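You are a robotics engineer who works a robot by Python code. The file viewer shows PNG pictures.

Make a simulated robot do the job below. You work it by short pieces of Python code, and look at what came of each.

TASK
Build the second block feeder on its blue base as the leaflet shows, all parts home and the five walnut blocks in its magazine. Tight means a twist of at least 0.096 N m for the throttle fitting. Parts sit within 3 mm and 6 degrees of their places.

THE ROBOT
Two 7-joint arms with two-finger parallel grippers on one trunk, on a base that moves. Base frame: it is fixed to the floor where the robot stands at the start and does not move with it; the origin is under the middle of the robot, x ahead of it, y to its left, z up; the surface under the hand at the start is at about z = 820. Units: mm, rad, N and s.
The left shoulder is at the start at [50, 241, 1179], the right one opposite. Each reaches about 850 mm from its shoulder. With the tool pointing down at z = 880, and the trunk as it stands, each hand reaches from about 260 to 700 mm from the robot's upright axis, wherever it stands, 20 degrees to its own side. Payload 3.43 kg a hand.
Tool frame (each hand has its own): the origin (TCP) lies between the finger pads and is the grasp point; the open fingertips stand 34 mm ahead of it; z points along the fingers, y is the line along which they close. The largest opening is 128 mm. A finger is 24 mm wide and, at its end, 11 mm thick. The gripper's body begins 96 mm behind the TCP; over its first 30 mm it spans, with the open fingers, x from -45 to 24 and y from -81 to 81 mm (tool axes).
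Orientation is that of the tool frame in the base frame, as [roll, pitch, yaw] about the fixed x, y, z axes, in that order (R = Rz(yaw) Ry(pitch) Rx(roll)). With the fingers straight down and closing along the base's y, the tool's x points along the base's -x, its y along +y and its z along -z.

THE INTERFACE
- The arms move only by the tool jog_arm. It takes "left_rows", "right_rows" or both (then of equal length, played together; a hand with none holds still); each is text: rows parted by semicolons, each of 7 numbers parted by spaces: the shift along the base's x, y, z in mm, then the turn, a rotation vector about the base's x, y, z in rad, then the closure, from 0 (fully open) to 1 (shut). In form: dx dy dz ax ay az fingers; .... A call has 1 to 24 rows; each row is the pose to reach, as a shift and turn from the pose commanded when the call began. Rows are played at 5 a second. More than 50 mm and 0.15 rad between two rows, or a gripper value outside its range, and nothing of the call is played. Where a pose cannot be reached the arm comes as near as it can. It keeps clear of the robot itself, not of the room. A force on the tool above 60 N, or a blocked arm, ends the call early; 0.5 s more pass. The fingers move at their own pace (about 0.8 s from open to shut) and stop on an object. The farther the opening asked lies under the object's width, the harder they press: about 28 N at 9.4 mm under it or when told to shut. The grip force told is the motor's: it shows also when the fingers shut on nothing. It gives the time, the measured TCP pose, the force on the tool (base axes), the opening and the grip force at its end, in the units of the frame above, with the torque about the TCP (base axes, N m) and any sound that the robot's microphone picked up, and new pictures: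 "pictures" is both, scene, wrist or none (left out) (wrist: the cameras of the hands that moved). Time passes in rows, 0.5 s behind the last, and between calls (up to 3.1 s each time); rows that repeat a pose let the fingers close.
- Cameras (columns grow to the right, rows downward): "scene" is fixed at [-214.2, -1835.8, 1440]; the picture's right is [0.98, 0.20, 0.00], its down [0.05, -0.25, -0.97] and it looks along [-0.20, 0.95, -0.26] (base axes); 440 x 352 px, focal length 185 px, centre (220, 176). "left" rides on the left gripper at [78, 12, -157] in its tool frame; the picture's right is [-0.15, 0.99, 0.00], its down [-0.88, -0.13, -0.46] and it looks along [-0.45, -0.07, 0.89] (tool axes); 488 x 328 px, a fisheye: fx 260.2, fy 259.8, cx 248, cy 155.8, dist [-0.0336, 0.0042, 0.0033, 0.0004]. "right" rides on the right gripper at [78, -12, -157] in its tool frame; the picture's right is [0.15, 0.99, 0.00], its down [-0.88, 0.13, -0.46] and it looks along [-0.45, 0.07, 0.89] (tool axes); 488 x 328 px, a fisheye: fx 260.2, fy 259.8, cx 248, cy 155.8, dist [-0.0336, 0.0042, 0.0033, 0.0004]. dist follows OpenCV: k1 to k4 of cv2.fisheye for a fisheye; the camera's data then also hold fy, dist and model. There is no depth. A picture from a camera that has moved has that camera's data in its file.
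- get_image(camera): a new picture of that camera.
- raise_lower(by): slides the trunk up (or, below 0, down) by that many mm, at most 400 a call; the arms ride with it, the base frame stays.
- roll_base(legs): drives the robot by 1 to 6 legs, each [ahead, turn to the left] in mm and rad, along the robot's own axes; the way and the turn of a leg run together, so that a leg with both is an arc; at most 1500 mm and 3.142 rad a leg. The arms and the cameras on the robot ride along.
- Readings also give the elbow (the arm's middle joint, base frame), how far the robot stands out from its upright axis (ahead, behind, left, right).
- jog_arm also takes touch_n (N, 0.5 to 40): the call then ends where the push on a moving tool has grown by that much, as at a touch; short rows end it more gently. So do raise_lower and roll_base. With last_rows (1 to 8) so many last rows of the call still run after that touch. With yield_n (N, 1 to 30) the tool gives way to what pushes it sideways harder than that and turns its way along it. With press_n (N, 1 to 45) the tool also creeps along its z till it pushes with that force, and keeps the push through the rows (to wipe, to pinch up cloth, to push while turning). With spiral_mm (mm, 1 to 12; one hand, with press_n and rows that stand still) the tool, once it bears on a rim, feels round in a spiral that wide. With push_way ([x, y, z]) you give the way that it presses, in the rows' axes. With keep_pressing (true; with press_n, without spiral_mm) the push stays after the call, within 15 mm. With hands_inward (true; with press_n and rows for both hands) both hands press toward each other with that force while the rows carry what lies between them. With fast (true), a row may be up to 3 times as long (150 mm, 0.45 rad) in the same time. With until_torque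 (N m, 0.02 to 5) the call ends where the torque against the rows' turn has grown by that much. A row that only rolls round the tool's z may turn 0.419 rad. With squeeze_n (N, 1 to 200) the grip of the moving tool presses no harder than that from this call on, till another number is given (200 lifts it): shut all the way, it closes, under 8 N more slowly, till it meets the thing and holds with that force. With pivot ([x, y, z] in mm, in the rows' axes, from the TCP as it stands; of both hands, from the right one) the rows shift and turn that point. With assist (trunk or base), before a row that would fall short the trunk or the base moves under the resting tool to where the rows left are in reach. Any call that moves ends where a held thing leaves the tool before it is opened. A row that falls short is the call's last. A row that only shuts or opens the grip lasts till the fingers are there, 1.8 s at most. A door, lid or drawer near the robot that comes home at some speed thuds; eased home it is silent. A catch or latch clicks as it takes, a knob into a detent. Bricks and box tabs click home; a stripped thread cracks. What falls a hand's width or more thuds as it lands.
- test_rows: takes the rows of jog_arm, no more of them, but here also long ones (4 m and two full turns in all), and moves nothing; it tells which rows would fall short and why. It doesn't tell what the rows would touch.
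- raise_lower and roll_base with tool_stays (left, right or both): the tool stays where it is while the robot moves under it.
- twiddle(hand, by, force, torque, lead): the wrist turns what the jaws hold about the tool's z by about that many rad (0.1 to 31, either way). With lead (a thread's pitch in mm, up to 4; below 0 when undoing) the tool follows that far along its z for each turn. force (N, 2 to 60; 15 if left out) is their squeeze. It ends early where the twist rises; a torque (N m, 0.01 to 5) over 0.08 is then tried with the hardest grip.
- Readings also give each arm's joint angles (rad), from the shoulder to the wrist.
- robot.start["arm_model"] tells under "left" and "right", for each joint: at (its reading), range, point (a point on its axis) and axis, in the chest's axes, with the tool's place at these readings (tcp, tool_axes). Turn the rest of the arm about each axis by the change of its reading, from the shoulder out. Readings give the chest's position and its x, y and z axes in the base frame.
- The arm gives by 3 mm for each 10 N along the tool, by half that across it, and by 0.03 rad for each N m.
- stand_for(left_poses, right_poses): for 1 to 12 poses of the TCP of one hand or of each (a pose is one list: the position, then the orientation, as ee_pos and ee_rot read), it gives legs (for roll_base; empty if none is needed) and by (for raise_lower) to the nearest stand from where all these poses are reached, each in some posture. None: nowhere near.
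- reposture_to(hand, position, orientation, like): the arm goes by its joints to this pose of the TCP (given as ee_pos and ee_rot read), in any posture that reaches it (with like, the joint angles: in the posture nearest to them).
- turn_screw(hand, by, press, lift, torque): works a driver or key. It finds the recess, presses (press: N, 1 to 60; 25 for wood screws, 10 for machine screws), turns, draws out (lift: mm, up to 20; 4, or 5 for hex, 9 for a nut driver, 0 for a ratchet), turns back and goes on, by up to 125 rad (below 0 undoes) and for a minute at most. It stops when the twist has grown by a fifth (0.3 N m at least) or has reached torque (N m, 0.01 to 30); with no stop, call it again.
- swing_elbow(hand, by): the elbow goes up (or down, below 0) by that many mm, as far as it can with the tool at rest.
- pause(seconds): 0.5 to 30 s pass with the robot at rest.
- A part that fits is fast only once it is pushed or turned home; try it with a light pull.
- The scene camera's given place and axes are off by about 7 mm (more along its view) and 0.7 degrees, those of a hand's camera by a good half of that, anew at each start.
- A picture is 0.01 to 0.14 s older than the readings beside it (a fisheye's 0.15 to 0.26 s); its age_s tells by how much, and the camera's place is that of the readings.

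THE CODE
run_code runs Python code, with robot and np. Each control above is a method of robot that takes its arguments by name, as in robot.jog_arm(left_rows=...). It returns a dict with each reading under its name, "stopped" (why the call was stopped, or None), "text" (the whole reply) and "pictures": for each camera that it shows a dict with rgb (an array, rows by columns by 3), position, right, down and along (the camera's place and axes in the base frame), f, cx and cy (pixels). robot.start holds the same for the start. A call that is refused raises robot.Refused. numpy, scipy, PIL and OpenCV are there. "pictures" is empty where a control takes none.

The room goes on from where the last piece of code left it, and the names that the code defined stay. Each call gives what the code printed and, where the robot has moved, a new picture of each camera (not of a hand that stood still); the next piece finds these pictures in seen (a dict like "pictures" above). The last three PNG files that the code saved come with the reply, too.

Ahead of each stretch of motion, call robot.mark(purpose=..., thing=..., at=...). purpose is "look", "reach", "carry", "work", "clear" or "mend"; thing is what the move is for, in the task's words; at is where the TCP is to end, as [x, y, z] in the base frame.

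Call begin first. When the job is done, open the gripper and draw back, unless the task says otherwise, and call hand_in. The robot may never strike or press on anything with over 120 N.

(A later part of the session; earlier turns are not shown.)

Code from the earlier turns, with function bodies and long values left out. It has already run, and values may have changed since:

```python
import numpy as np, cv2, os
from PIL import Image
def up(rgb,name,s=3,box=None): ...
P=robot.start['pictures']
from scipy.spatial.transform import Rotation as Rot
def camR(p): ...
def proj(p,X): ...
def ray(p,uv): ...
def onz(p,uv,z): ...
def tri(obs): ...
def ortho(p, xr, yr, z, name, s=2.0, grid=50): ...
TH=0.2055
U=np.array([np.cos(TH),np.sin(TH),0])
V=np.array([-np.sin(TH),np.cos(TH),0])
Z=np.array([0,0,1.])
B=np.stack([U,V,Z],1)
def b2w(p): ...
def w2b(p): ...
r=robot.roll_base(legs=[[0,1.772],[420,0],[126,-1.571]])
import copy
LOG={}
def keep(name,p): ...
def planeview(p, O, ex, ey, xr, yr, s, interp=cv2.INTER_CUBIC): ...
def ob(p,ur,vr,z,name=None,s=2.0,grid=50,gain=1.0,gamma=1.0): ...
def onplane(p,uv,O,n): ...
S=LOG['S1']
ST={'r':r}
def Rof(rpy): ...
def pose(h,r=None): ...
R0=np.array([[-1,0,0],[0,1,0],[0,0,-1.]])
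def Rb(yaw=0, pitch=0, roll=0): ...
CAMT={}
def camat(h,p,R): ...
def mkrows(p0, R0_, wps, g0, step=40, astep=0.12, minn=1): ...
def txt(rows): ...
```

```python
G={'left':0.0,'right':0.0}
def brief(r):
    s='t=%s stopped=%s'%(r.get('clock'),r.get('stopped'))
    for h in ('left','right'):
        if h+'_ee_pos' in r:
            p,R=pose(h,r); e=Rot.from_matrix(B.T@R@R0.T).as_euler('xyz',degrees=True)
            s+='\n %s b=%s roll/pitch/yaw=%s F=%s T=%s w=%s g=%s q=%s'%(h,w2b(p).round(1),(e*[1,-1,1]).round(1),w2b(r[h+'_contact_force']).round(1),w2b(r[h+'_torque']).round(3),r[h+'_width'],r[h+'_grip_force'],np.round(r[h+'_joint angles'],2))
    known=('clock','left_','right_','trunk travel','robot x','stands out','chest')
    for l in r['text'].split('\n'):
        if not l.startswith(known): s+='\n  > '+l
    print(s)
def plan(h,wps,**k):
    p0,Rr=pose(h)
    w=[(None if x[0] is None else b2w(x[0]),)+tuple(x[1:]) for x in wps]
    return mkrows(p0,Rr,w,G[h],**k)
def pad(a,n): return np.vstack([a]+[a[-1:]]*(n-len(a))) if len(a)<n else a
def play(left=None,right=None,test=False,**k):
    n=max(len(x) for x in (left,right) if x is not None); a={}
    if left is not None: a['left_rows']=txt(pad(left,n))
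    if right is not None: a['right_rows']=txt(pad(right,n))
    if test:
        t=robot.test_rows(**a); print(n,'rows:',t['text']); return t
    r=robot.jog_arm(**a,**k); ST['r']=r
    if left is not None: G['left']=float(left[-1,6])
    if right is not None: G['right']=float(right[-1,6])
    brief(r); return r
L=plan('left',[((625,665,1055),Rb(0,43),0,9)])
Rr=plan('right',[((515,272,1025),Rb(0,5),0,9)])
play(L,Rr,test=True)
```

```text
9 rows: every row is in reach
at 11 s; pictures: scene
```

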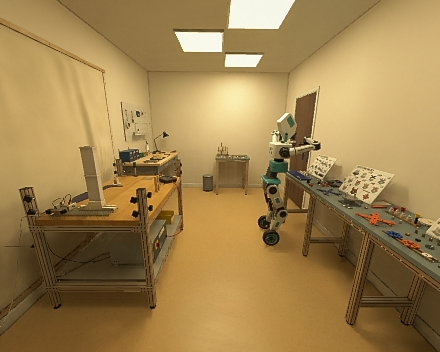

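```python
robot.mark(purpose='look',thing='leaflet',at=b2w((625,665,1055)).round().tolist())
r=play(L,Rr)
def shot(h,name=None,n=1):
    ps=[robot.get_image(camera=h) for i in range(n)]
    ST['r']=ps[-1] if 'left_ee_pos' in ps[-1] else ST['r']
    p=copy.deepcopy(ps[-1]['pictures'][h])
    if n>1: p['rgb']=np.mean([q['pictures'][h]['rgb'] for q in ps],0).round().astype(np.uint8)
    if name: LOG[name]=p
    return p
t=robot.get_image(camera='left'); print(t.keys(), t['text'])
keep('L2',t['pictures']['left']); shot('right','R2')
LO=b2w([670,875,820]); Lup=b2w([0.53,0,0.848])
def leaf(p,name,xr=(-20,440),yr=(-320,20),s=3.4):
    im=planeview(p,LO,-V,-Lup,xr,yr,s); Image.fromarray(im).save(name)
leaf(LOG['L2'],'a.png')
ob(LOG['R2'],(370,900),(0,520),820,'b.png',2.4)
```

```text
t=13.3 stopped=None
 left b=[ 625.1  665.  1055.8] roll/pitch/yaw=[ 0.1 42.9  0.1] F=[-0.7 -0.2 -0.3] T=[-0.036 -0.074 -0.03 ] w=128.1 g=0.1 q=[-0.8   2.45  0.86  2.15 -1.98  1.02 -1.53]
 right b=[ 514.2  273.3 1025.7] roll/pitch/yaw=[0.  4.7 0.1] F=[0.3 0.  0.1] T=[ 0.02  -0.004  0.   ] w=127.7 g=0.1 q=[ 1.67  0.87 -1.41  1.97 -1.49  1.72 -2.07]
  > left joints allow a turn about the tool's z of: [1.571, -4.538]
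  > right joints allow a turn about the tool's z of: [5.061, -0.873]
dict_keys(['stopped', 'text', 'taken', 'pictures']) taken
at 13 s; pictures: scene, right, left, a.png, b.png
```

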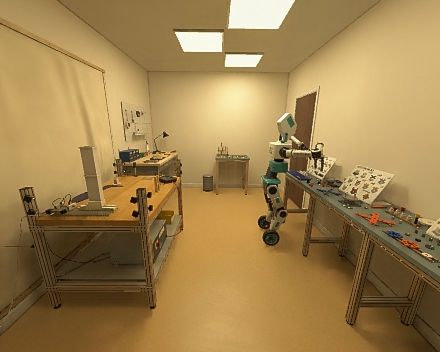

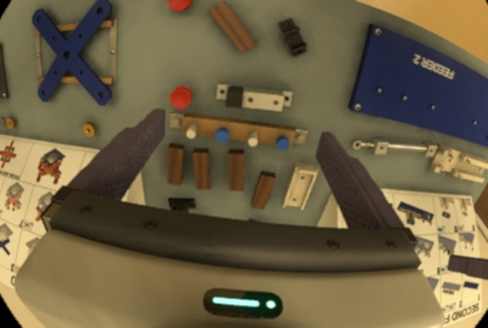

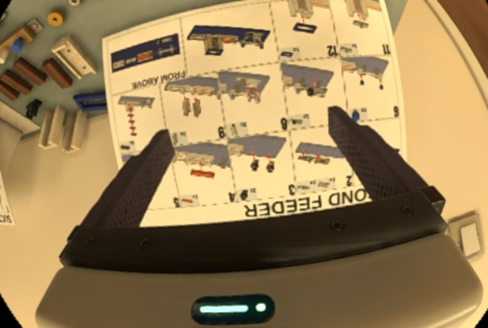

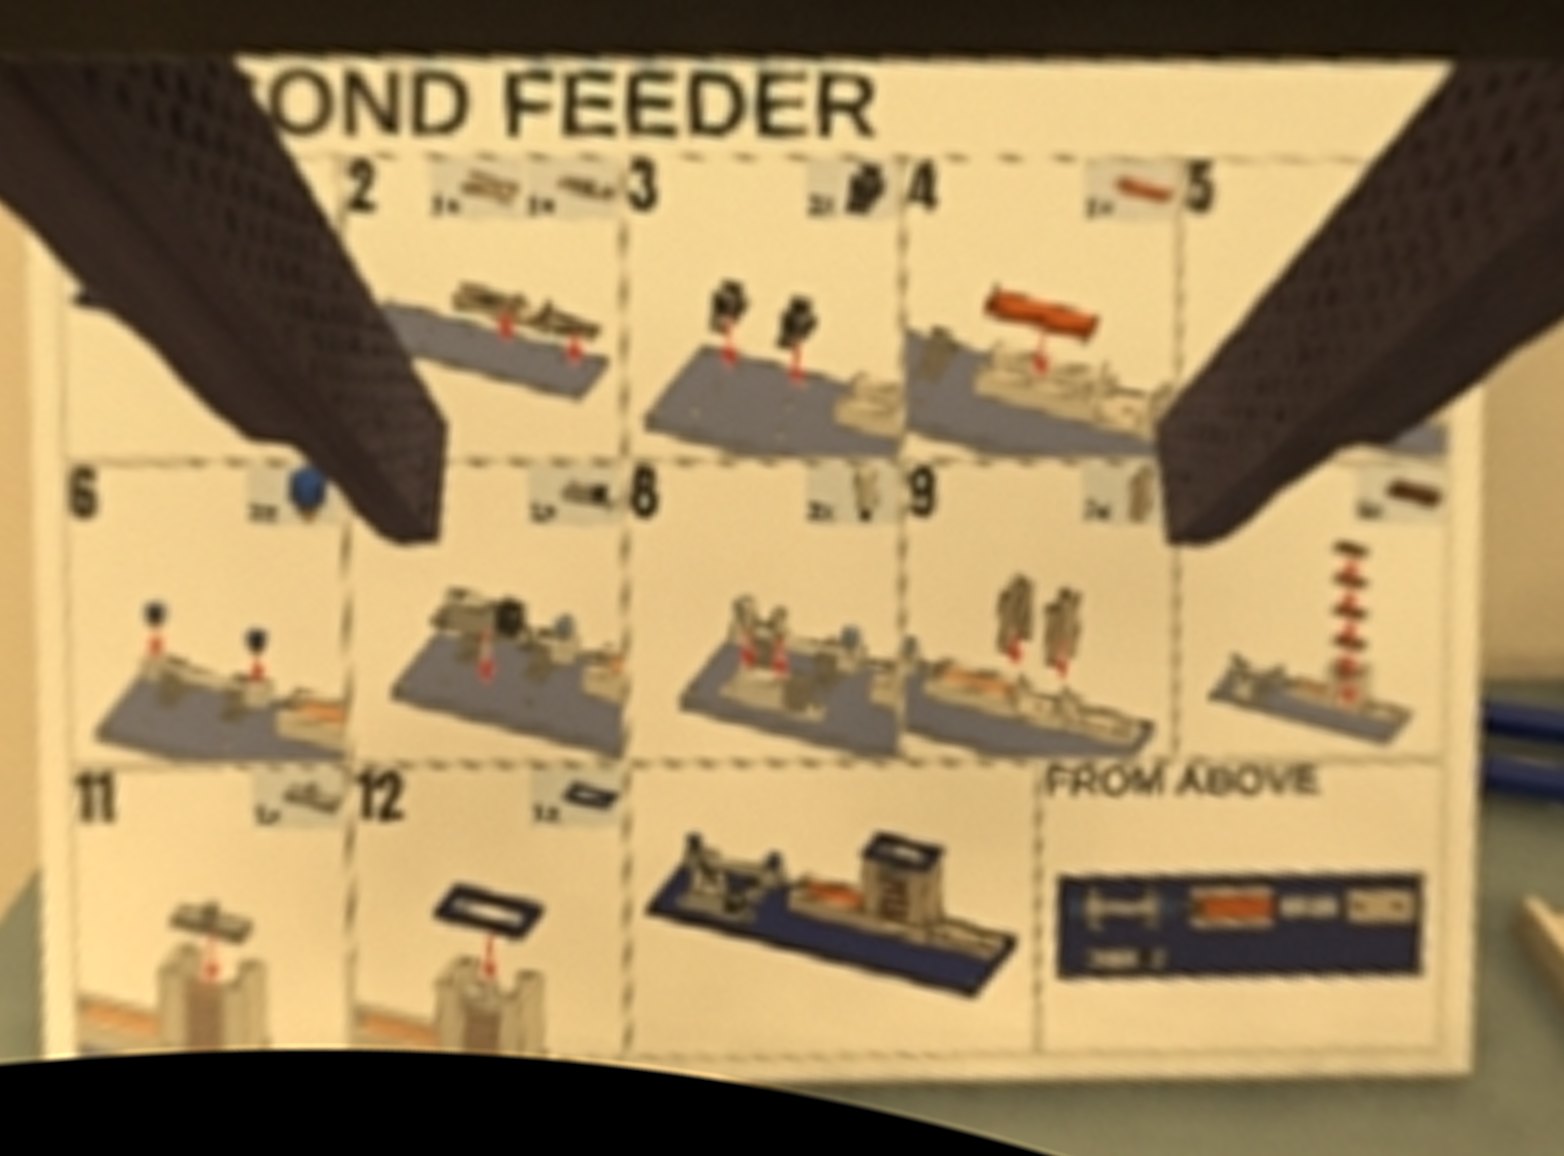

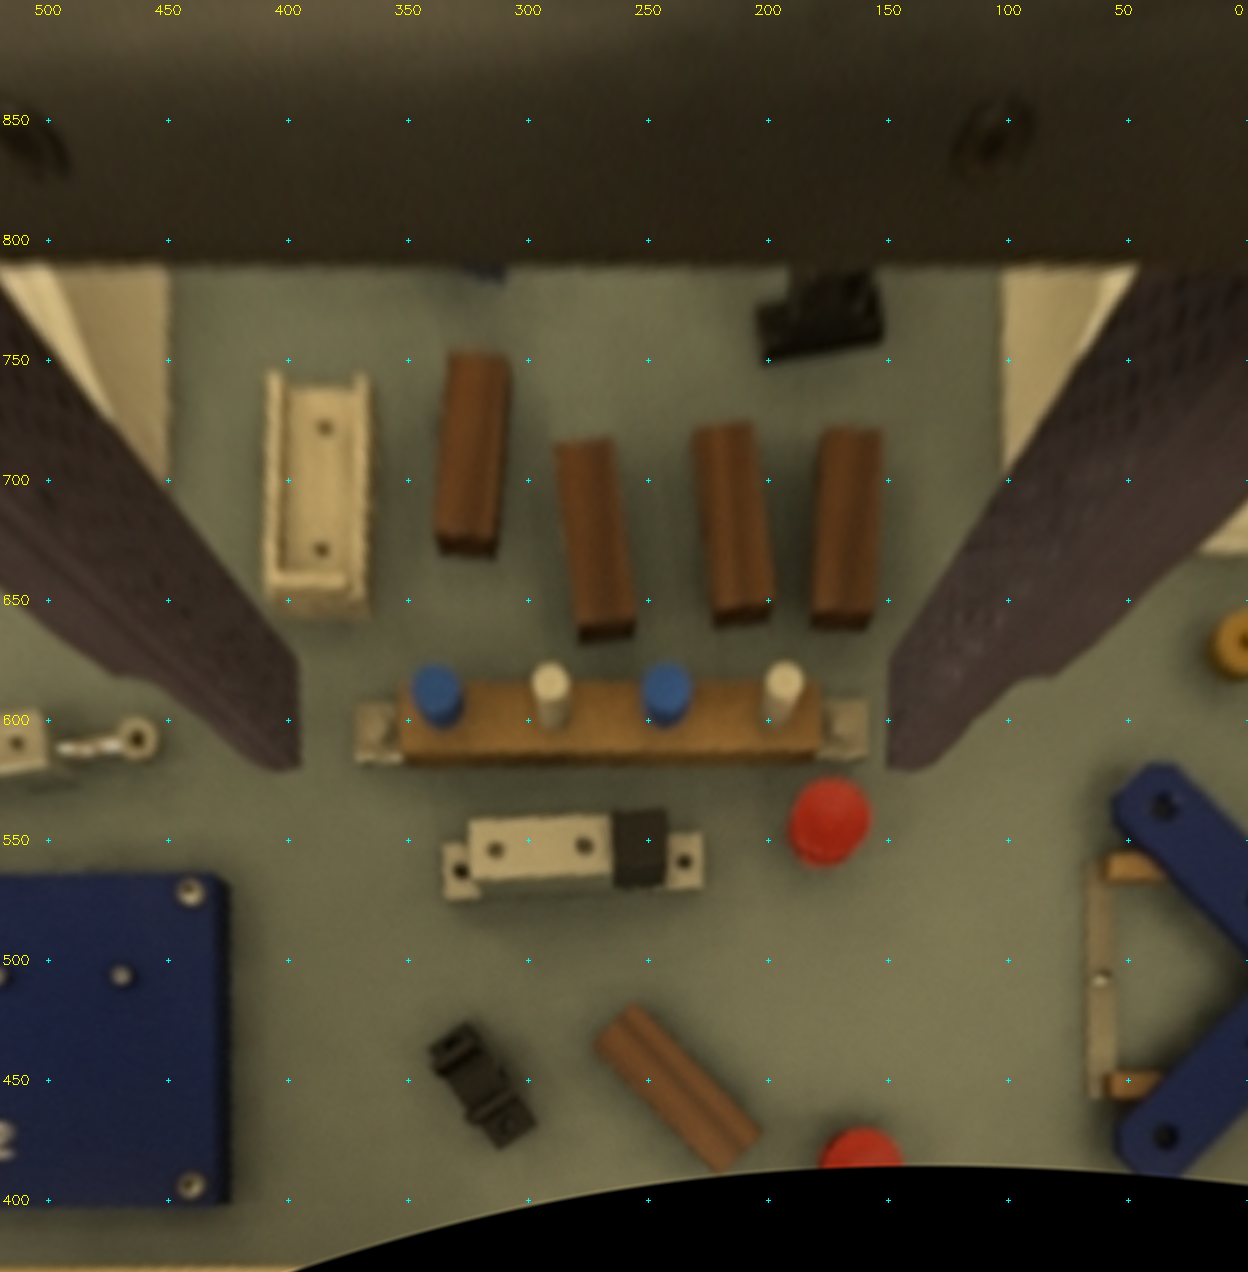

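```python
shot('left','L2',8); shot('right','R2',8)
def sharp(im,sig,amt=1.0):
    f=im.astype(np.float32); return np.clip(f+amt*(f-cv2.GaussianBlur(f,(0,0),sig)),0,255).astype(np.uint8)
def look(p,target,name=None,half=(80,60),s=8,upv=None,amt=0.8,gain=1.0,gamma=1.0):
    # pinhole view toward a bench point; half-size in mm at the target, s px/mm
    T=b2w(target); d=T-np.asarray(p['position']); D=np.linalg.norm(d); d/=D
    upv=(U+Z) if upv is None else upv
    ex=np.cross(d,upv); ex/=np.linalg.norm(ex); ey=np.cross(d,ex)
    im=planeview(p,T,ex,ey,(-half[0],half[0]),(-half[1],half[1]),s,cv2.INTER_LANCZOS4)
    im=np.clip(255*(im/255.*gain)**gamma,0,255).astype(np.uint8)
    if amt: im=sharp(im,s*D/260*1.0,amt)
    if name: Image.fromarray(im).save(name)
    return im
look(LOG['L2'],(760,280,830),'a.png',(230,200),3,gamma=0.7)
look(LOG['R2'],(600,280,830),'b.png',(180,200),3.5,gamma=0.7)
look(LOG['R2'],(750,560,930),'c.png',(200,200),3.5,gamma=1)
```

```text
at 13 s; pictures: a.png, b.png, c.png
```

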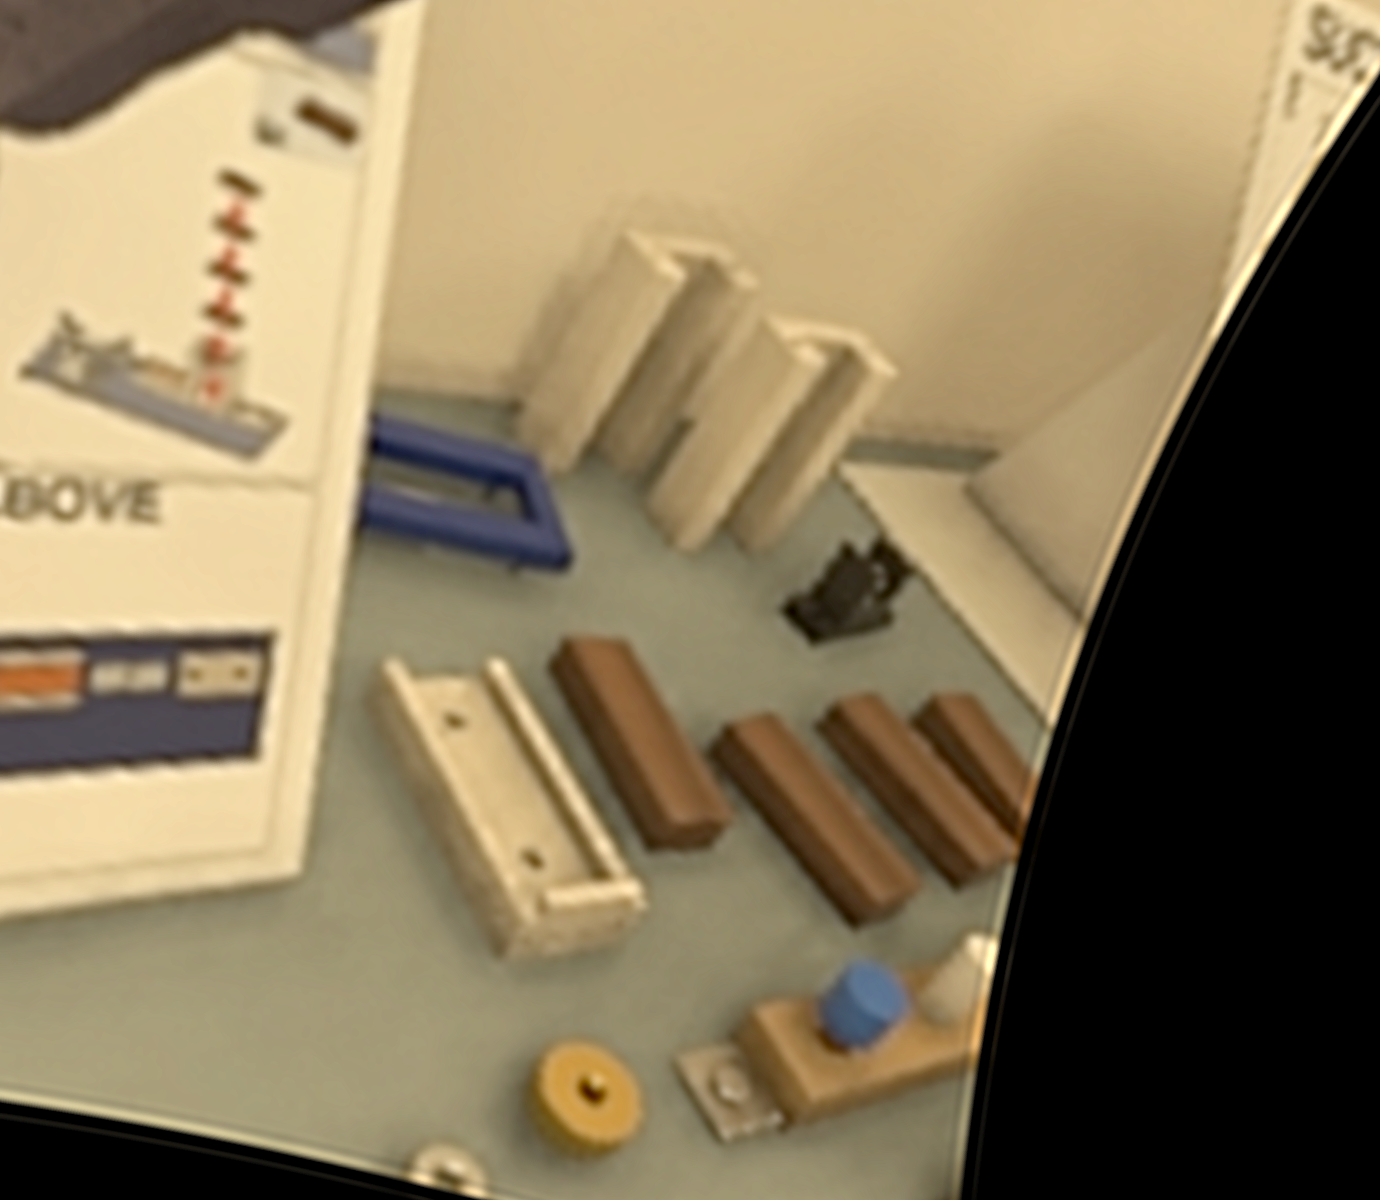

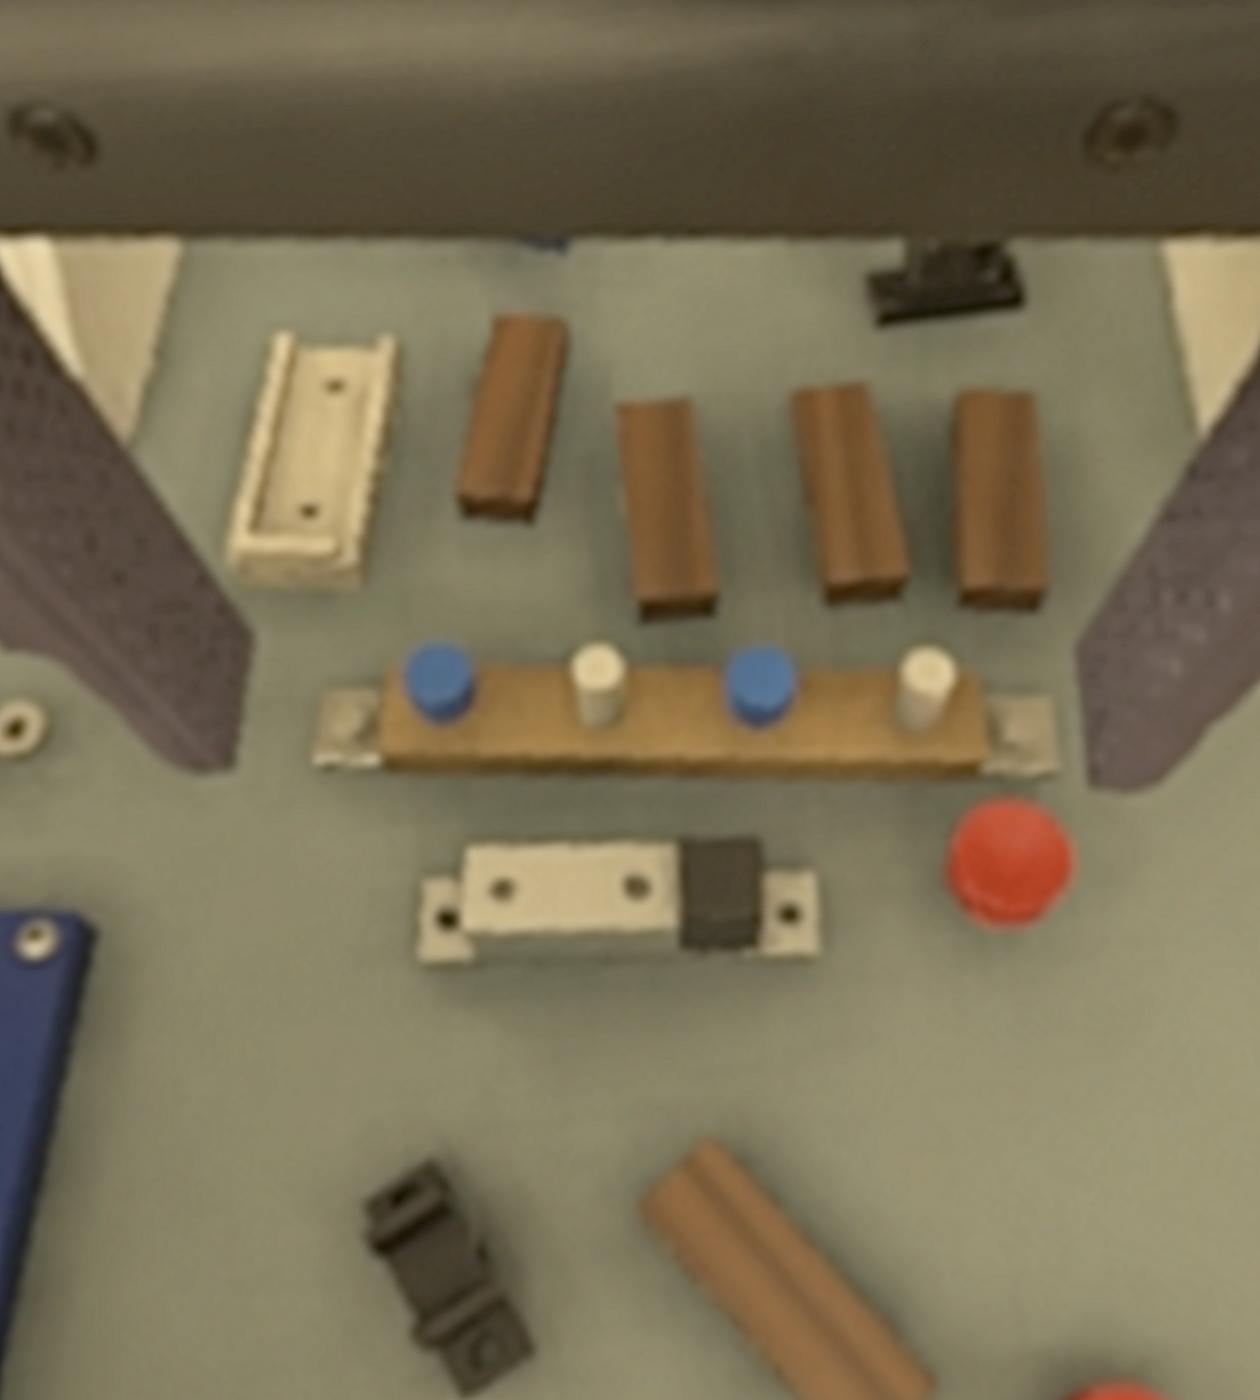

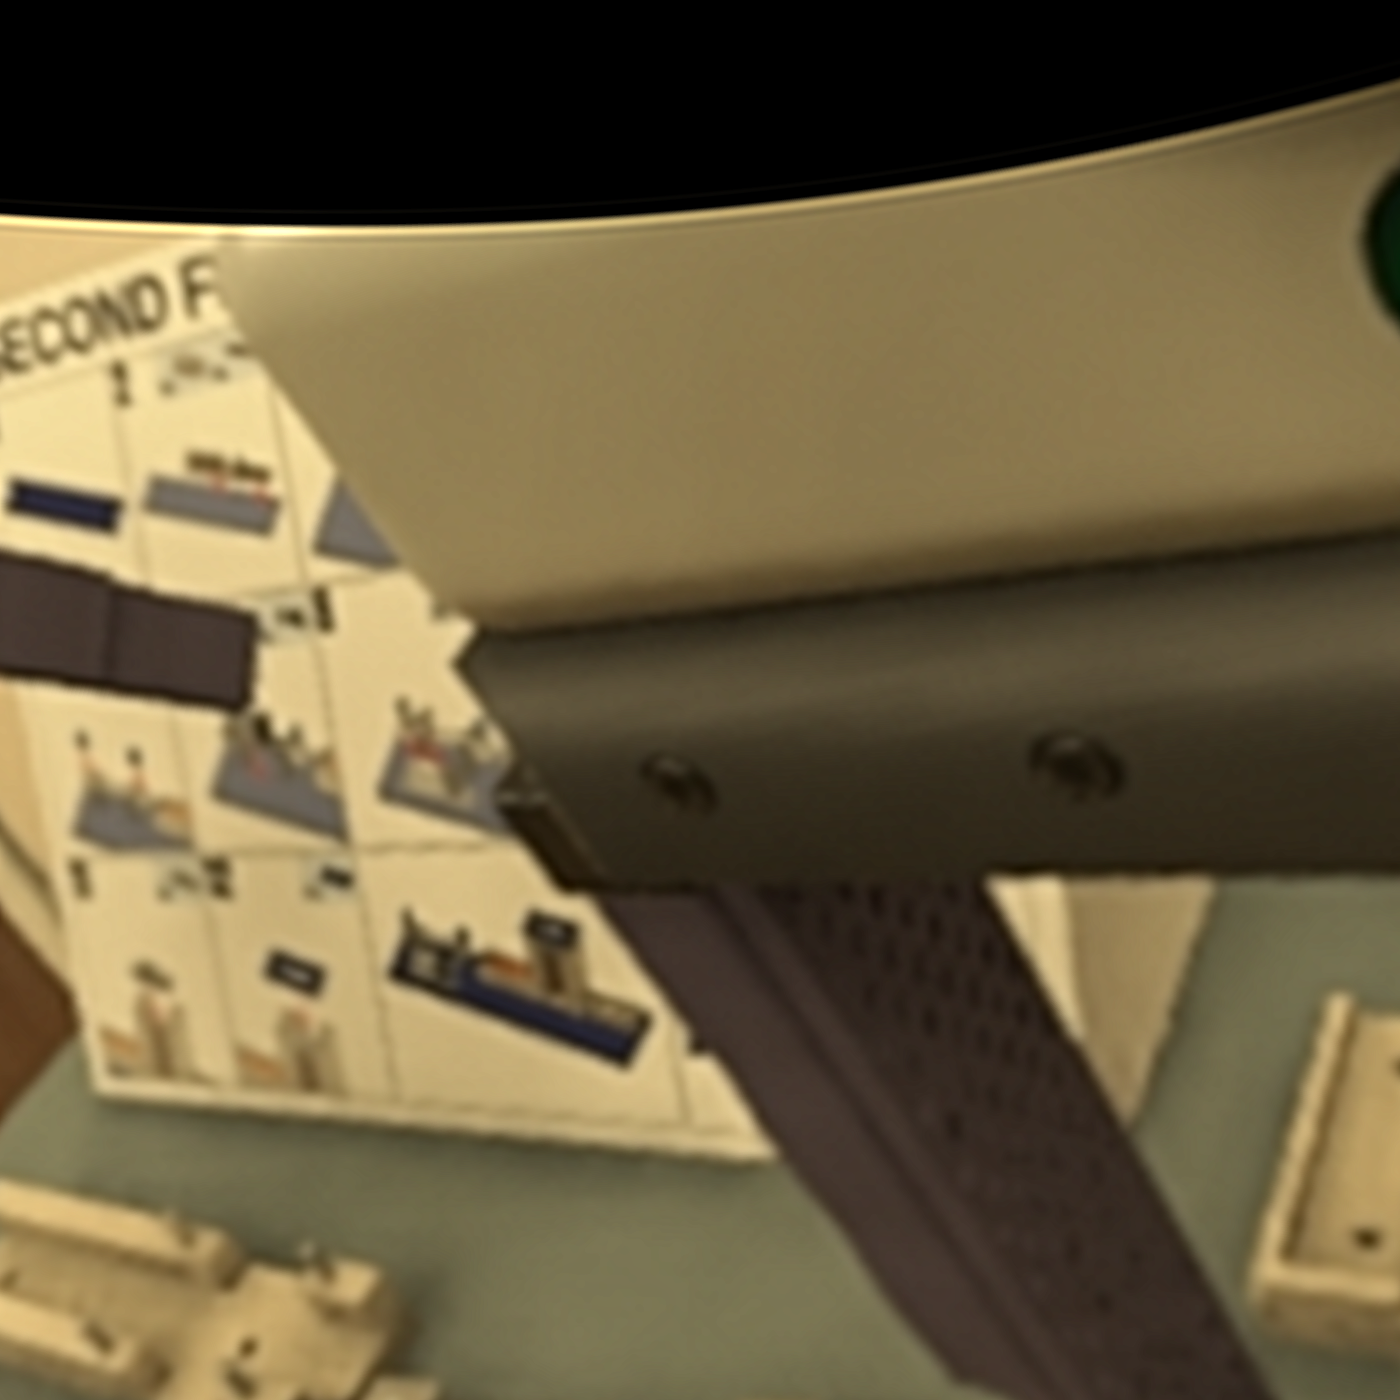

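```python
def leaf(p,name,xr=(-20,440),yr=(-320,20),s=3.4,amt=1.0):
    im=planeview(p,LO,-V,-Lup,xr,yr,s,cv2.INTER_LANCZOS4)
    D=np.linalg.norm(p['position']-(LO-V*np.mean(xr)-Lup*np.mean(yr)))
    im=sharp(im,s*D/260,amt); Image.fromarray(im).save(name)
leaf(LOG['L2'],'a.png',(0,420),(-280,0),3.7,1.5)
ob(LOG['R0'],(340,900),(-900,200),820,'b.png',1.4,gamma=0.8)
shot('scene','S2',12)
up(LOG['S2']['rgb'],'s.png',11,(310,150,440,270))
```

```text
at 13 s; pictures: a.png, b.png, s.png
```

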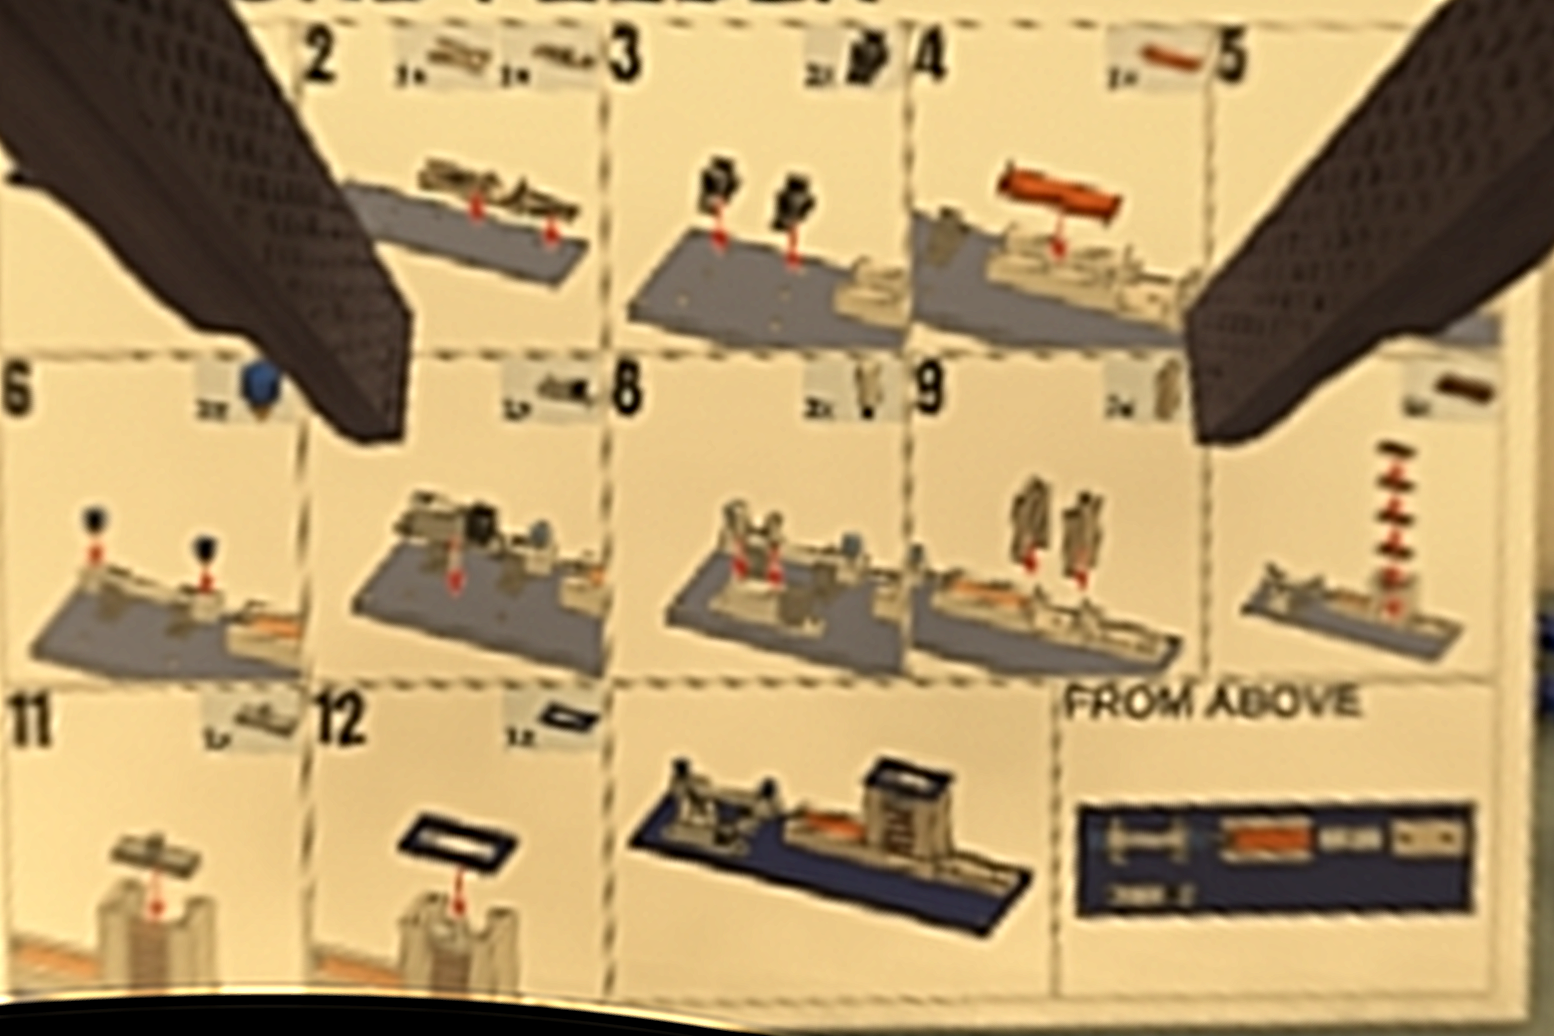

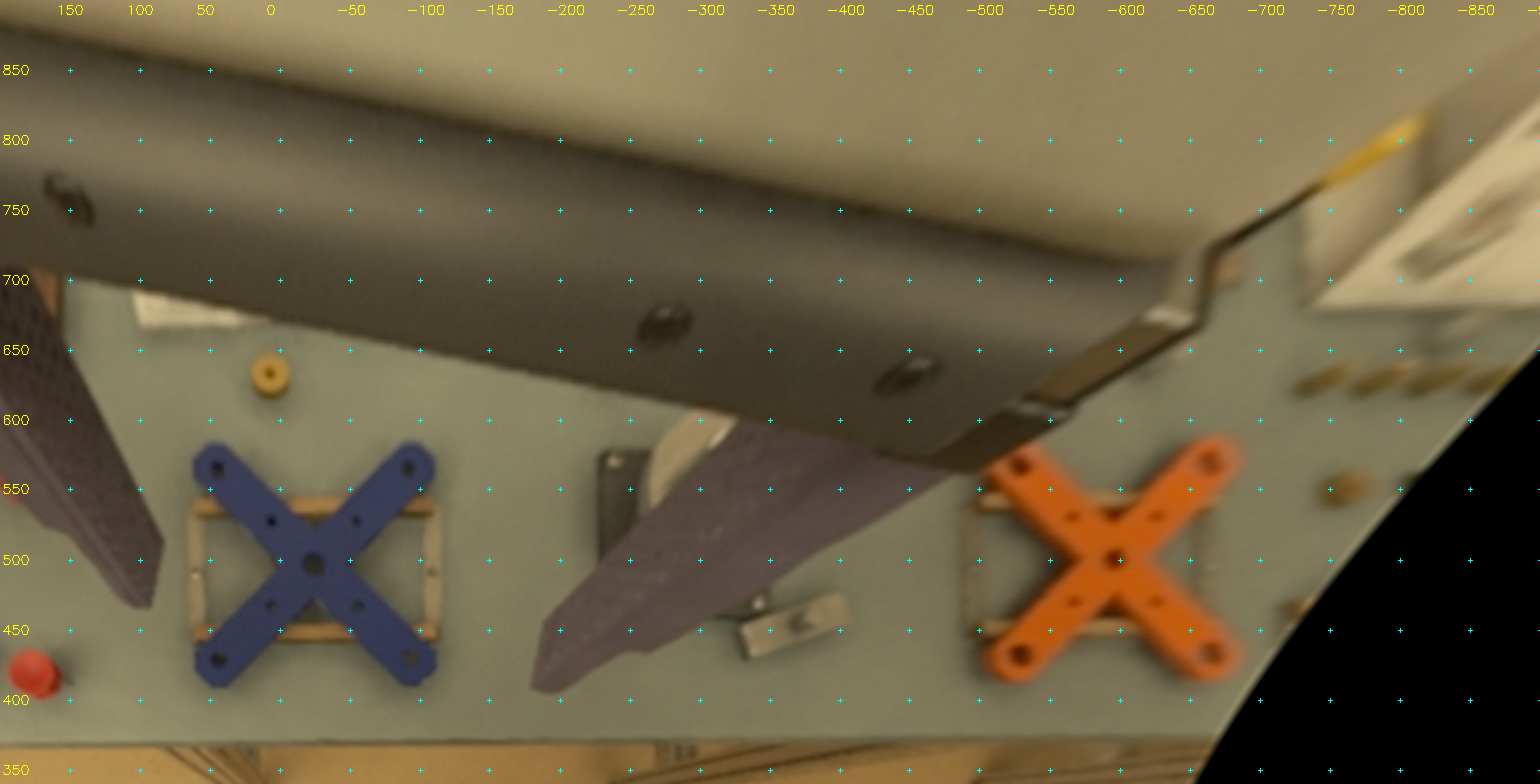

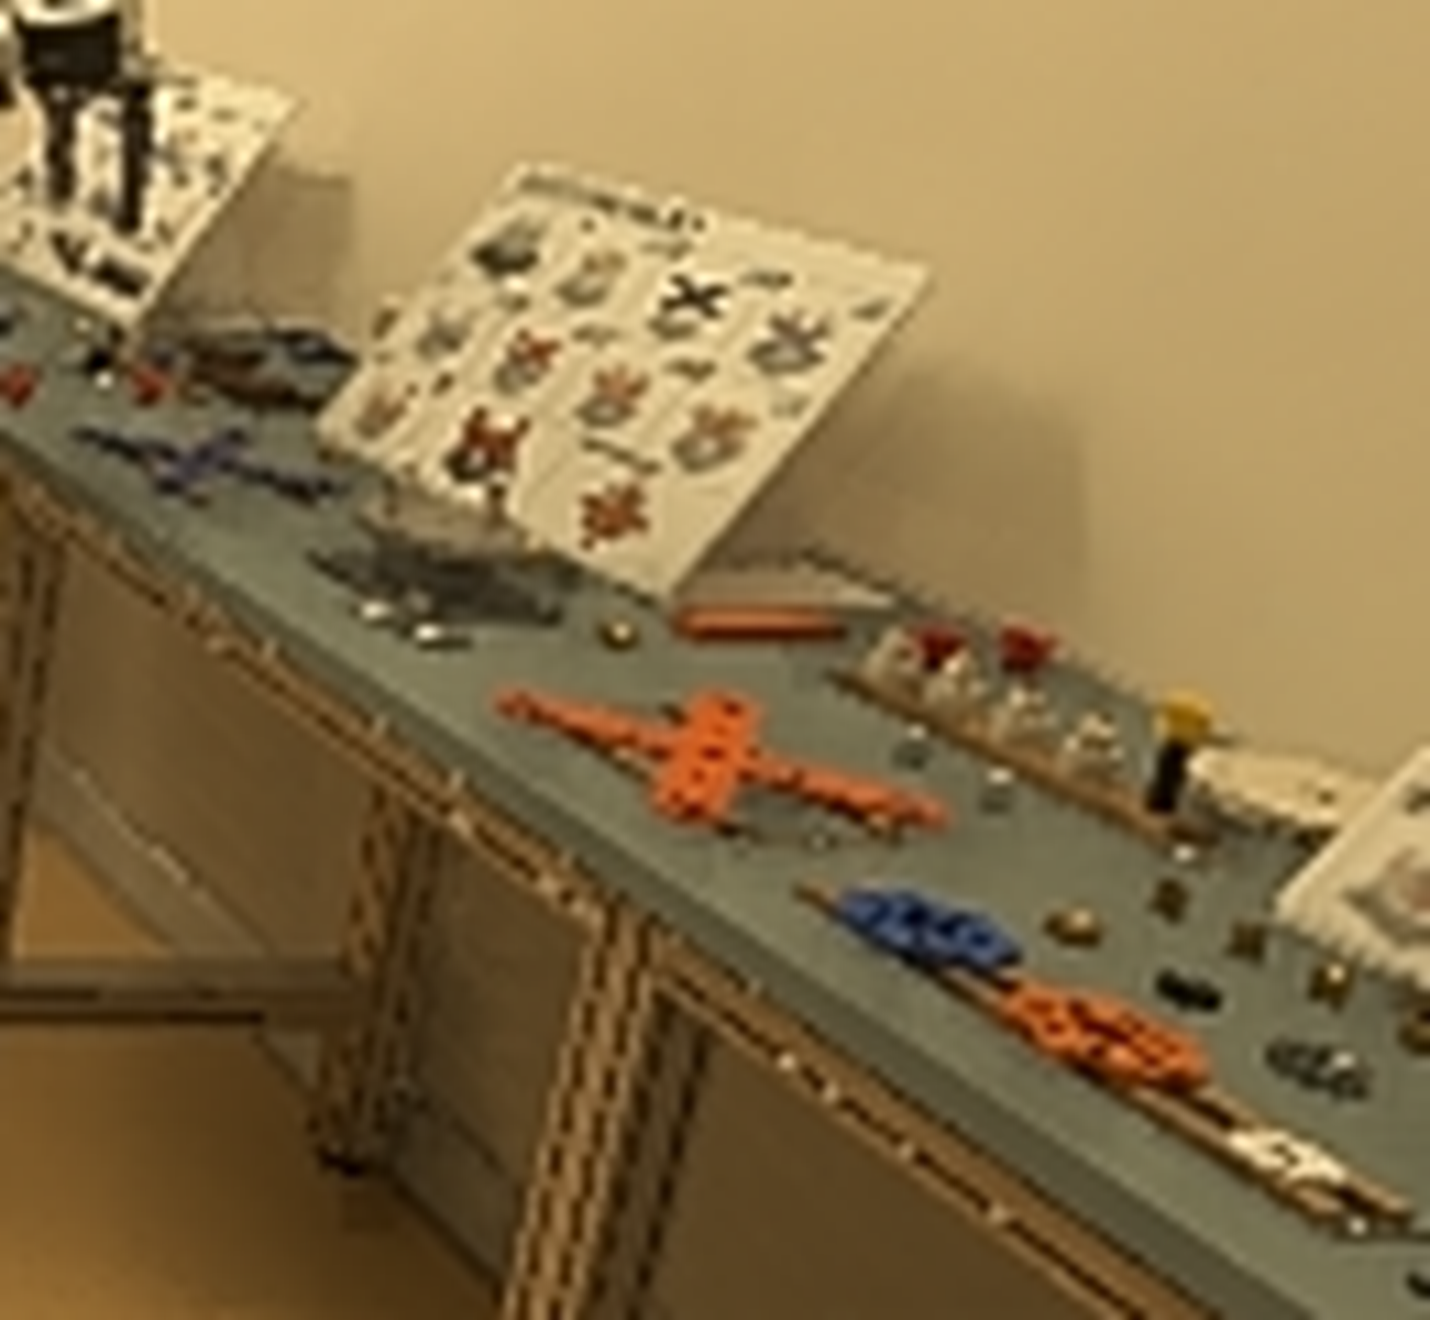

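```python
Ln=b2w([-0.848,0,0.53])
def leafpose(a,b,c=25): return w2b(LO-V*a+Lup*b+Ln*(34+c))
tp=leafpose(335,185); print(tp)
L=plan('left',[(tp,Rb(0,56),0,6)])
t=play(L,test=True)
if 'every row' in t['text']:
    robot.mark(purpose='look',thing='leaflet',at=b2w(tp).round().tolist())
    r=play(L)
    shot('left','L3',10)
    leaf(LOG['L3'],'a.png',(200,430),(-285,-70),6.5,1.5)
```

```text
[ 718.018  540.    1008.15 ]
6 rows: left hand would fall short: row 3, 4, 5, 6 (row 3: joint 1, 2 at its end (1 is at the shoulder); short by 5.0 mm and 0.0 rad; another posture of the arm reaches the last pose; with assist the robot looks for a place from which the rows are in reach)
at 13 s; pictures: scene
```

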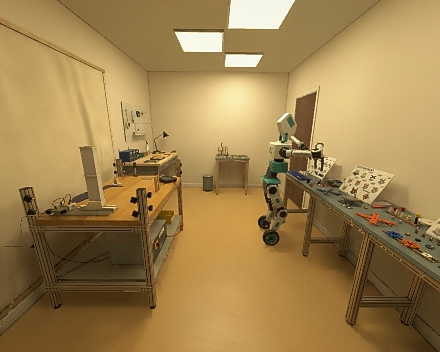

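```python
AM=robot.start['arm_model']
def fk(h,q,r=None):
    r=r or ST['r']; m=AM[h]; R=np.eye(3); t=np.zeros(3); pts=[]
    for i in range(7):
        a=np.array(m['axis'][i]); a=a/np.linalg.norm(a); p=np.array(m['point'][i])
        pts.append(R@p+t)
        Ri=Rot.from_rotvec(a*(q[i]-m['at'][i])).as_matrix()
        t=R@(p-Ri@p)+t; R=R@Ri
    C=np.array(r['chest axes']).T; c=np.array(r['chest position'])
    return C@(R@np.array(m['tcp'])+t)+c, C@R@np.array(m['tool_axes']).T, np.array(pts)@C.T+c
from scipy.optimize import least_squares
def ik(h,p,R,q0,elbz=None,r=None,wq=1.0):
    lo,hi=np.array(AM[h]['range']).T
    def f(q):
        pp,RR,pts=fk(h,q,r); e=[pp-p,200*Rot.from_matrix(RR@R.T).as_rotvec(),wq*0.3*(q-q0)]
        if elbz is not None: e.append([0.05*(pts[3][2]-elbz)])
        return np.concatenate(e)
    s=least_squares(f,np.clip(q0,lo+.01,hi-.01),bounds=(lo,hi)); pp,RR,pts=fk(h,s.x,r)
    return s.x,np.linalg.norm(pp-p),np.linalg.norm(Rot.from_matrix(RR@R.T).as_rotvec()),w2b(pts[3])
for h in ('left','right'):
    p,R,pts=fk(h,ST['r'][h+'_joint angles']); print(h,w2b(p).round(1),w2b(pts).round(), w2b(ST['r'][h+'_elbow']))
rng=np.random.default_rng(0)
def sols(h,p,R,n=25):
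    lo,hi=np.array(AM[h]['range']).T; out=[]
    for i in range(n):
        q,e,a,el=ik(h,b2w(p),R,lo+(hi-lo)*rng.random(7),wq=0.1)
        if e<1 and a<.01: out.append((q,el))
    for q,el in sorted(out,key=lambda x:x[1][2]): print('  ',q.round(2),el.round())
print('leaflet'); sols('left',tp,Rb(0,56))
print('track'); sols('left',(590,760,860),Rb(90,0))
```

```text
left [ 624.7  666.  1055.4] [[ 150.  674. 1178.]
 [ 152.  738. 1178.]
 [ 206.  796. 1228.]
 [ 346.  917. 1342.]
 [ 396.  839. 1311.]
 [ 464.  666. 1228.]
 [ 502.  666. 1188.]] [ 346.79357304  915.90596553 1341.5       ]
right [ 513.4  273.6 1025.4] [[ 137.  321. 1178.]
 [ 134.  256. 1178.]
 [ 191.  183. 1184.]
 [ 339.   23. 1202.]
 [ 400.   97. 1223.]
 [ 494.  274. 1261.]
 [ 499.  274. 1206.]] [ 338.13007027   23.59884704 1203.7       ]
leaflet
   [ 0.62 -0.16 -0.46  1.75 -0.33 -1.5   0.44] [341. 672. 940.]
   [ 0.52 -0.4  -0.26  1.75 -0.51 -1.4   0.2 ] [306. 607. 943.]
   [ 0.52 -0.4  -0.26  1.75 -0.51 -1.4   0.2 ] [306. 607. 943.]
   [ 0.72  0.01 -0.63  1.75 -0.16 -1.56  0.64] [369. 723. 957.]
   [ 1.09  0.32 -1.11  1.75  0.23 -1.54  1.13] [ 425.  809. 1047.]
   [ 1.15  0.35 -1.19  1.75 -2.86  1.52 -1.95] [ 431.  816. 1064.]
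   [ 1.21  0.37 -1.26  1.75 -2.82  1.51 -1.89] [ 435.  821. 1079.]
   [ 1.46  0.41 -1.55  1.75  0.49 -1.41  1.47] [ 447.  831. 1145.]
   [ 1.55  0.4  -1.67  1.75  0.55 -1.36  1.55] [ 449.  830. 1171.]
   [ 1.65  0.39 -1.79  1.75 -2.53  1.31 -1.5 ] [ 450.  826. 1198.]
   [ 1.66  0.38 -1.8   1.75 -2.53  1.31 -1.5 ] [ 450.  825. 1201.]
   [ 1.74  0.37 -1.89  1.75 -2.49  1.26 -1.44] [ 449.  820. 1221.]
   [ 2.2   0.04 -2.48  1.75  0.9  -0.85  2.17] [ 413.  728. 1347.]
track
   [ 0.69  0.55 -0.47  1.64  0.8  -2.01  2.09] [342. 886. 982.]
   [ 0.69  0.55 -0.47  1.64  0.8  -2.01  2.09] [342. 886. 982.]
   [ 0.72  0.6  -0.55  1.64 -2.27  1.96 -1.  ] [344. 899. 993.]
   [ 1.11  0.85 -1.19  1.64  1.28 -1.61  2.33] [ 359.  952. 1089.]
   [ 1.3   0.89 -1.46  1.64  1.4  -1.49  2.36] [ 365.  958. 1125.]
   [ 1.47  0.88 -1.69  1.64 -1.65  1.38 -0.77] [ 371.  957. 1155.]
   [ 1.5   0.88 -1.73  1.64  1.51 -1.36  2.37] [ 372.  957. 1160.]
   [ 1.63  0.86 -1.91  1.64  1.59 -1.27  2.38] [ 377.  953. 1184.]
   [ 1.64  0.86 -1.93  1.64 -1.54  1.26 -0.77] [ 377.  952. 1187.]
   [ 1.73  0.83 -2.06  1.64  1.66 -1.19  2.37] [ 381.  947. 1205.]
   [ 1.8   0.8  -2.17  1.64 -1.43  1.14 -0.78] [ 384.  941. 1220.]
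   [-1.15  2.47  0.66  1.64  1.92 -0.95  2.31] [ 394.  912. 1266.]
   [-1.15  2.47  0.66  1.64 -1.22  0.95 -0.83] [ 394.  912. 1266.]
   [-1.15  2.47  0.66  1.64 -1.22  0.95 -0.83] [ 394.  912. 1266.]
   [ 2.03  0.62 -2.57  1.64  2.   -0.89  2.28] [ 397.  901. 1279.]
   [-1.07  2.57  0.51  1.64  2.07 -0.84  2.25] [ 400.  890. 1289.]
   [ 2.03 -0.4   2.57  1.63  1.05  0.83 -2.33] [ 415.  617. 1293.]
at 13 s; pictures: none, as the robot has not moved
```

```python
q0=np.array(ST['r']['left_joint angles'])
def jpath(h,q0,q1,n=11):
    p0=fk(h,q0)[0];p1=fk(h,q1)[0];mx=0
    for t in np.linspace(0,1,n):
        p,R,pts=fk(h,q0+(q1-q0)*t); d=(p1-p0)/np.linalg.norm(p1-p0); s=np.clip((p-p0)@d,0,np.linalg.norm(p1-p0)); dev=np.linalg.norm(p-p0-s*d)
        print('  %.1f'%t,w2b(p).round(),w2b(R[:,2]).round(2),'elb',w2b(pts[3]).round(),'dev',round(dev))
for tgt,R,like in (((500,800,1040),Rb(0,0),[1.5,1.0,-1.5,1.9,-1.6,1.5,-2.0]),((450,950,1060),Rb(0,0),[1.0,1.3,-1.0,1.9,-1.6,1.5,-2.0]),((480,900,1040),Rb(90,0),[1.0,1.3,-1.0,1.9,-1.6,1.5,-0.7])):
    q,e,a,el=ik('left',b2w(tgt),R,np.array(like),wq=0.3); print(tgt,q.round(2),e,a); jpath('left',q0,q)
```

```text
(500, 800, 1040) [ 1.69  1.17 -1.38  1.99 -1.4   1.82 -2.26] 1.4934753507998443e-05 6.722464432653679e-08
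  0.0 [ 625.  666. 1055.] [ 0.68  0.   -0.73] elb [ 346.  917. 1342.] dev 0
  0.1 [ 631.  786. 1096.] [ 0.68  0.23 -0.7 ] elb [ 289.  952. 1358.] dev 99
  0.2 [ 607.  885. 1119.] [ 0.61  0.37 -0.7 ] elb [ 234.  982. 1352.] dev 157
  0.3 [ 569.  953. 1117.] [ 0.52  0.41 -0.75] elb [ 190. 1008. 1328.] dev 185
  0.4 [ 535.  986. 1094.] [ 0.43  0.37 -0.82] elb [ 161. 1028. 1291.] dev 197
  0.5 [ 512.  985. 1061.] [ 0.36  0.26 -0.9 ] elb [ 152. 1041. 1249.] dev 187
  0.6 [ 504.  958. 1032.] [ 0.29  0.12 -0.95] elb [ 161. 1047. 1209.] dev 158
  0.7 [ 504.  915. 1015.] [ 0.22 -0.01 -0.97] elb [ 187. 1047. 1180.] dev 117
  0.8 [ 505.  867. 1012.] [ 0.14 -0.08 -0.99] elb [ 224. 1040. 1167.] dev 73
  0.9 [ 504.  827. 1021.] [ 0.06 -0.08 -0.99] elb [ 264. 1028. 1173.] dev 33
  1.0 [ 500.  800. 1040.] [ 0.  0. -1.] elb [ 300. 1011. 1199.] dev 0
(450, 950, 1060) [ 1.2   1.55 -0.81  1.92 -1.44  1.94 -2.72] 2.540124114915986e-05 1.6804285729358324e-07
  0.0 [ 625.  666. 1055.] [ 0.68  0.   -0.73] elb [ 346.  917. 1342.] dev 0
  0.1 [ 635.  765. 1096.] [ 0.69  0.21 -0.69] elb [ 302.  942. 1359.] dev 72
  0.2 [ 620.  854. 1128.] [ 0.64  0.37 -0.67] elb [ 257.  965. 1363.] dev 118
  0.3 [ 589.  927. 1145.] [ 0.55  0.47 -0.69] elb [ 216.  986. 1354.] dev 137
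  0.4 [ 552.  980. 1146.] [ 0.45  0.5  -0.74] elb [ 182. 1005. 1336.] dev 134
  0.5 [ 515. 1012. 1133.] [ 0.35  0.47 -0.81] elb [ 157. 1020. 1309.] dev 116
  0.6 [ 487. 1024. 1112.] [ 0.27  0.39 -0.88] elb [ 142. 1032. 1279.] dev 98
  0.7 [ 467. 1019. 1090.] [ 0.2   0.29 -0.94] elb [ 139. 1041. 1247.] dev 77
  0.8 [ 456. 1001. 1071.] [ 0.14  0.17 -0.98] elb [ 147. 1046. 1219.] dev 53
  0.9 [ 452.  977. 1061.] [ 0.07  0.07 -1.  ] elb [ 165. 1048. 1197.] dev 27
  1.0 [ 450.  950. 1060.] [ 0.  0. -1.] elb [ 188. 1047. 1184.] dev 0
(480, 900, 1040) [ 1.23  1.39 -0.86  1.94 -1.49  1.94 -0.99] 1.70700020569341e-05 1.0497989585547341e-07
  0.0 [ 625.  666. 1055.] [ 0.68  0.   -0.73] elb [ 346.  917. 1342.] dev 0
  0.1 [ 634.  770. 1095.] [ 0.69  0.21 -0.69] elb [ 299.  946. 1356.] dev 77
  0.2 [ 618.  861. 1123.] [ 0.63  0.37 -0.68] elb [ 253.  972. 1356.] dev 124
  0.3 [ 586.  933. 1134.] [ 0.54  0.45 -0.71] elb [ 213.  995. 1342.] dev 142
  0.4 [ 550.  982. 1127.] [ 0.45  0.47 -0.76] elb [ 181. 1015. 1317.] dev 139
  0.5 [ 518. 1006. 1107.] [ 0.36  0.42 -0.83] elb [ 160. 1030. 1286.] dev 131
  0.6 [ 496. 1008. 1082.] [ 0.28  0.33 -0.9 ] elb [ 153. 1040. 1251.] dev 117
  0.7 [ 483.  993. 1058.] [ 0.21  0.21 -0.95] elb [ 159. 1046. 1218.] dev 94
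  0.8 [ 479.  965. 1041.] [ 0.14  0.11 -0.98] elb [ 177. 1048. 1190.] dev 65
  0.9 [ 479.  932. 1035.] [ 0.07  0.03 -1.  ] elb [ 204. 1045. 1172.] dev 33
  1.0 [ 480.  900. 1040.] [ 0.  0. -1.] elb [ 236. 1037. 1167.] dev 0
at 13 s; pictures: none, as the robot has not moved
```

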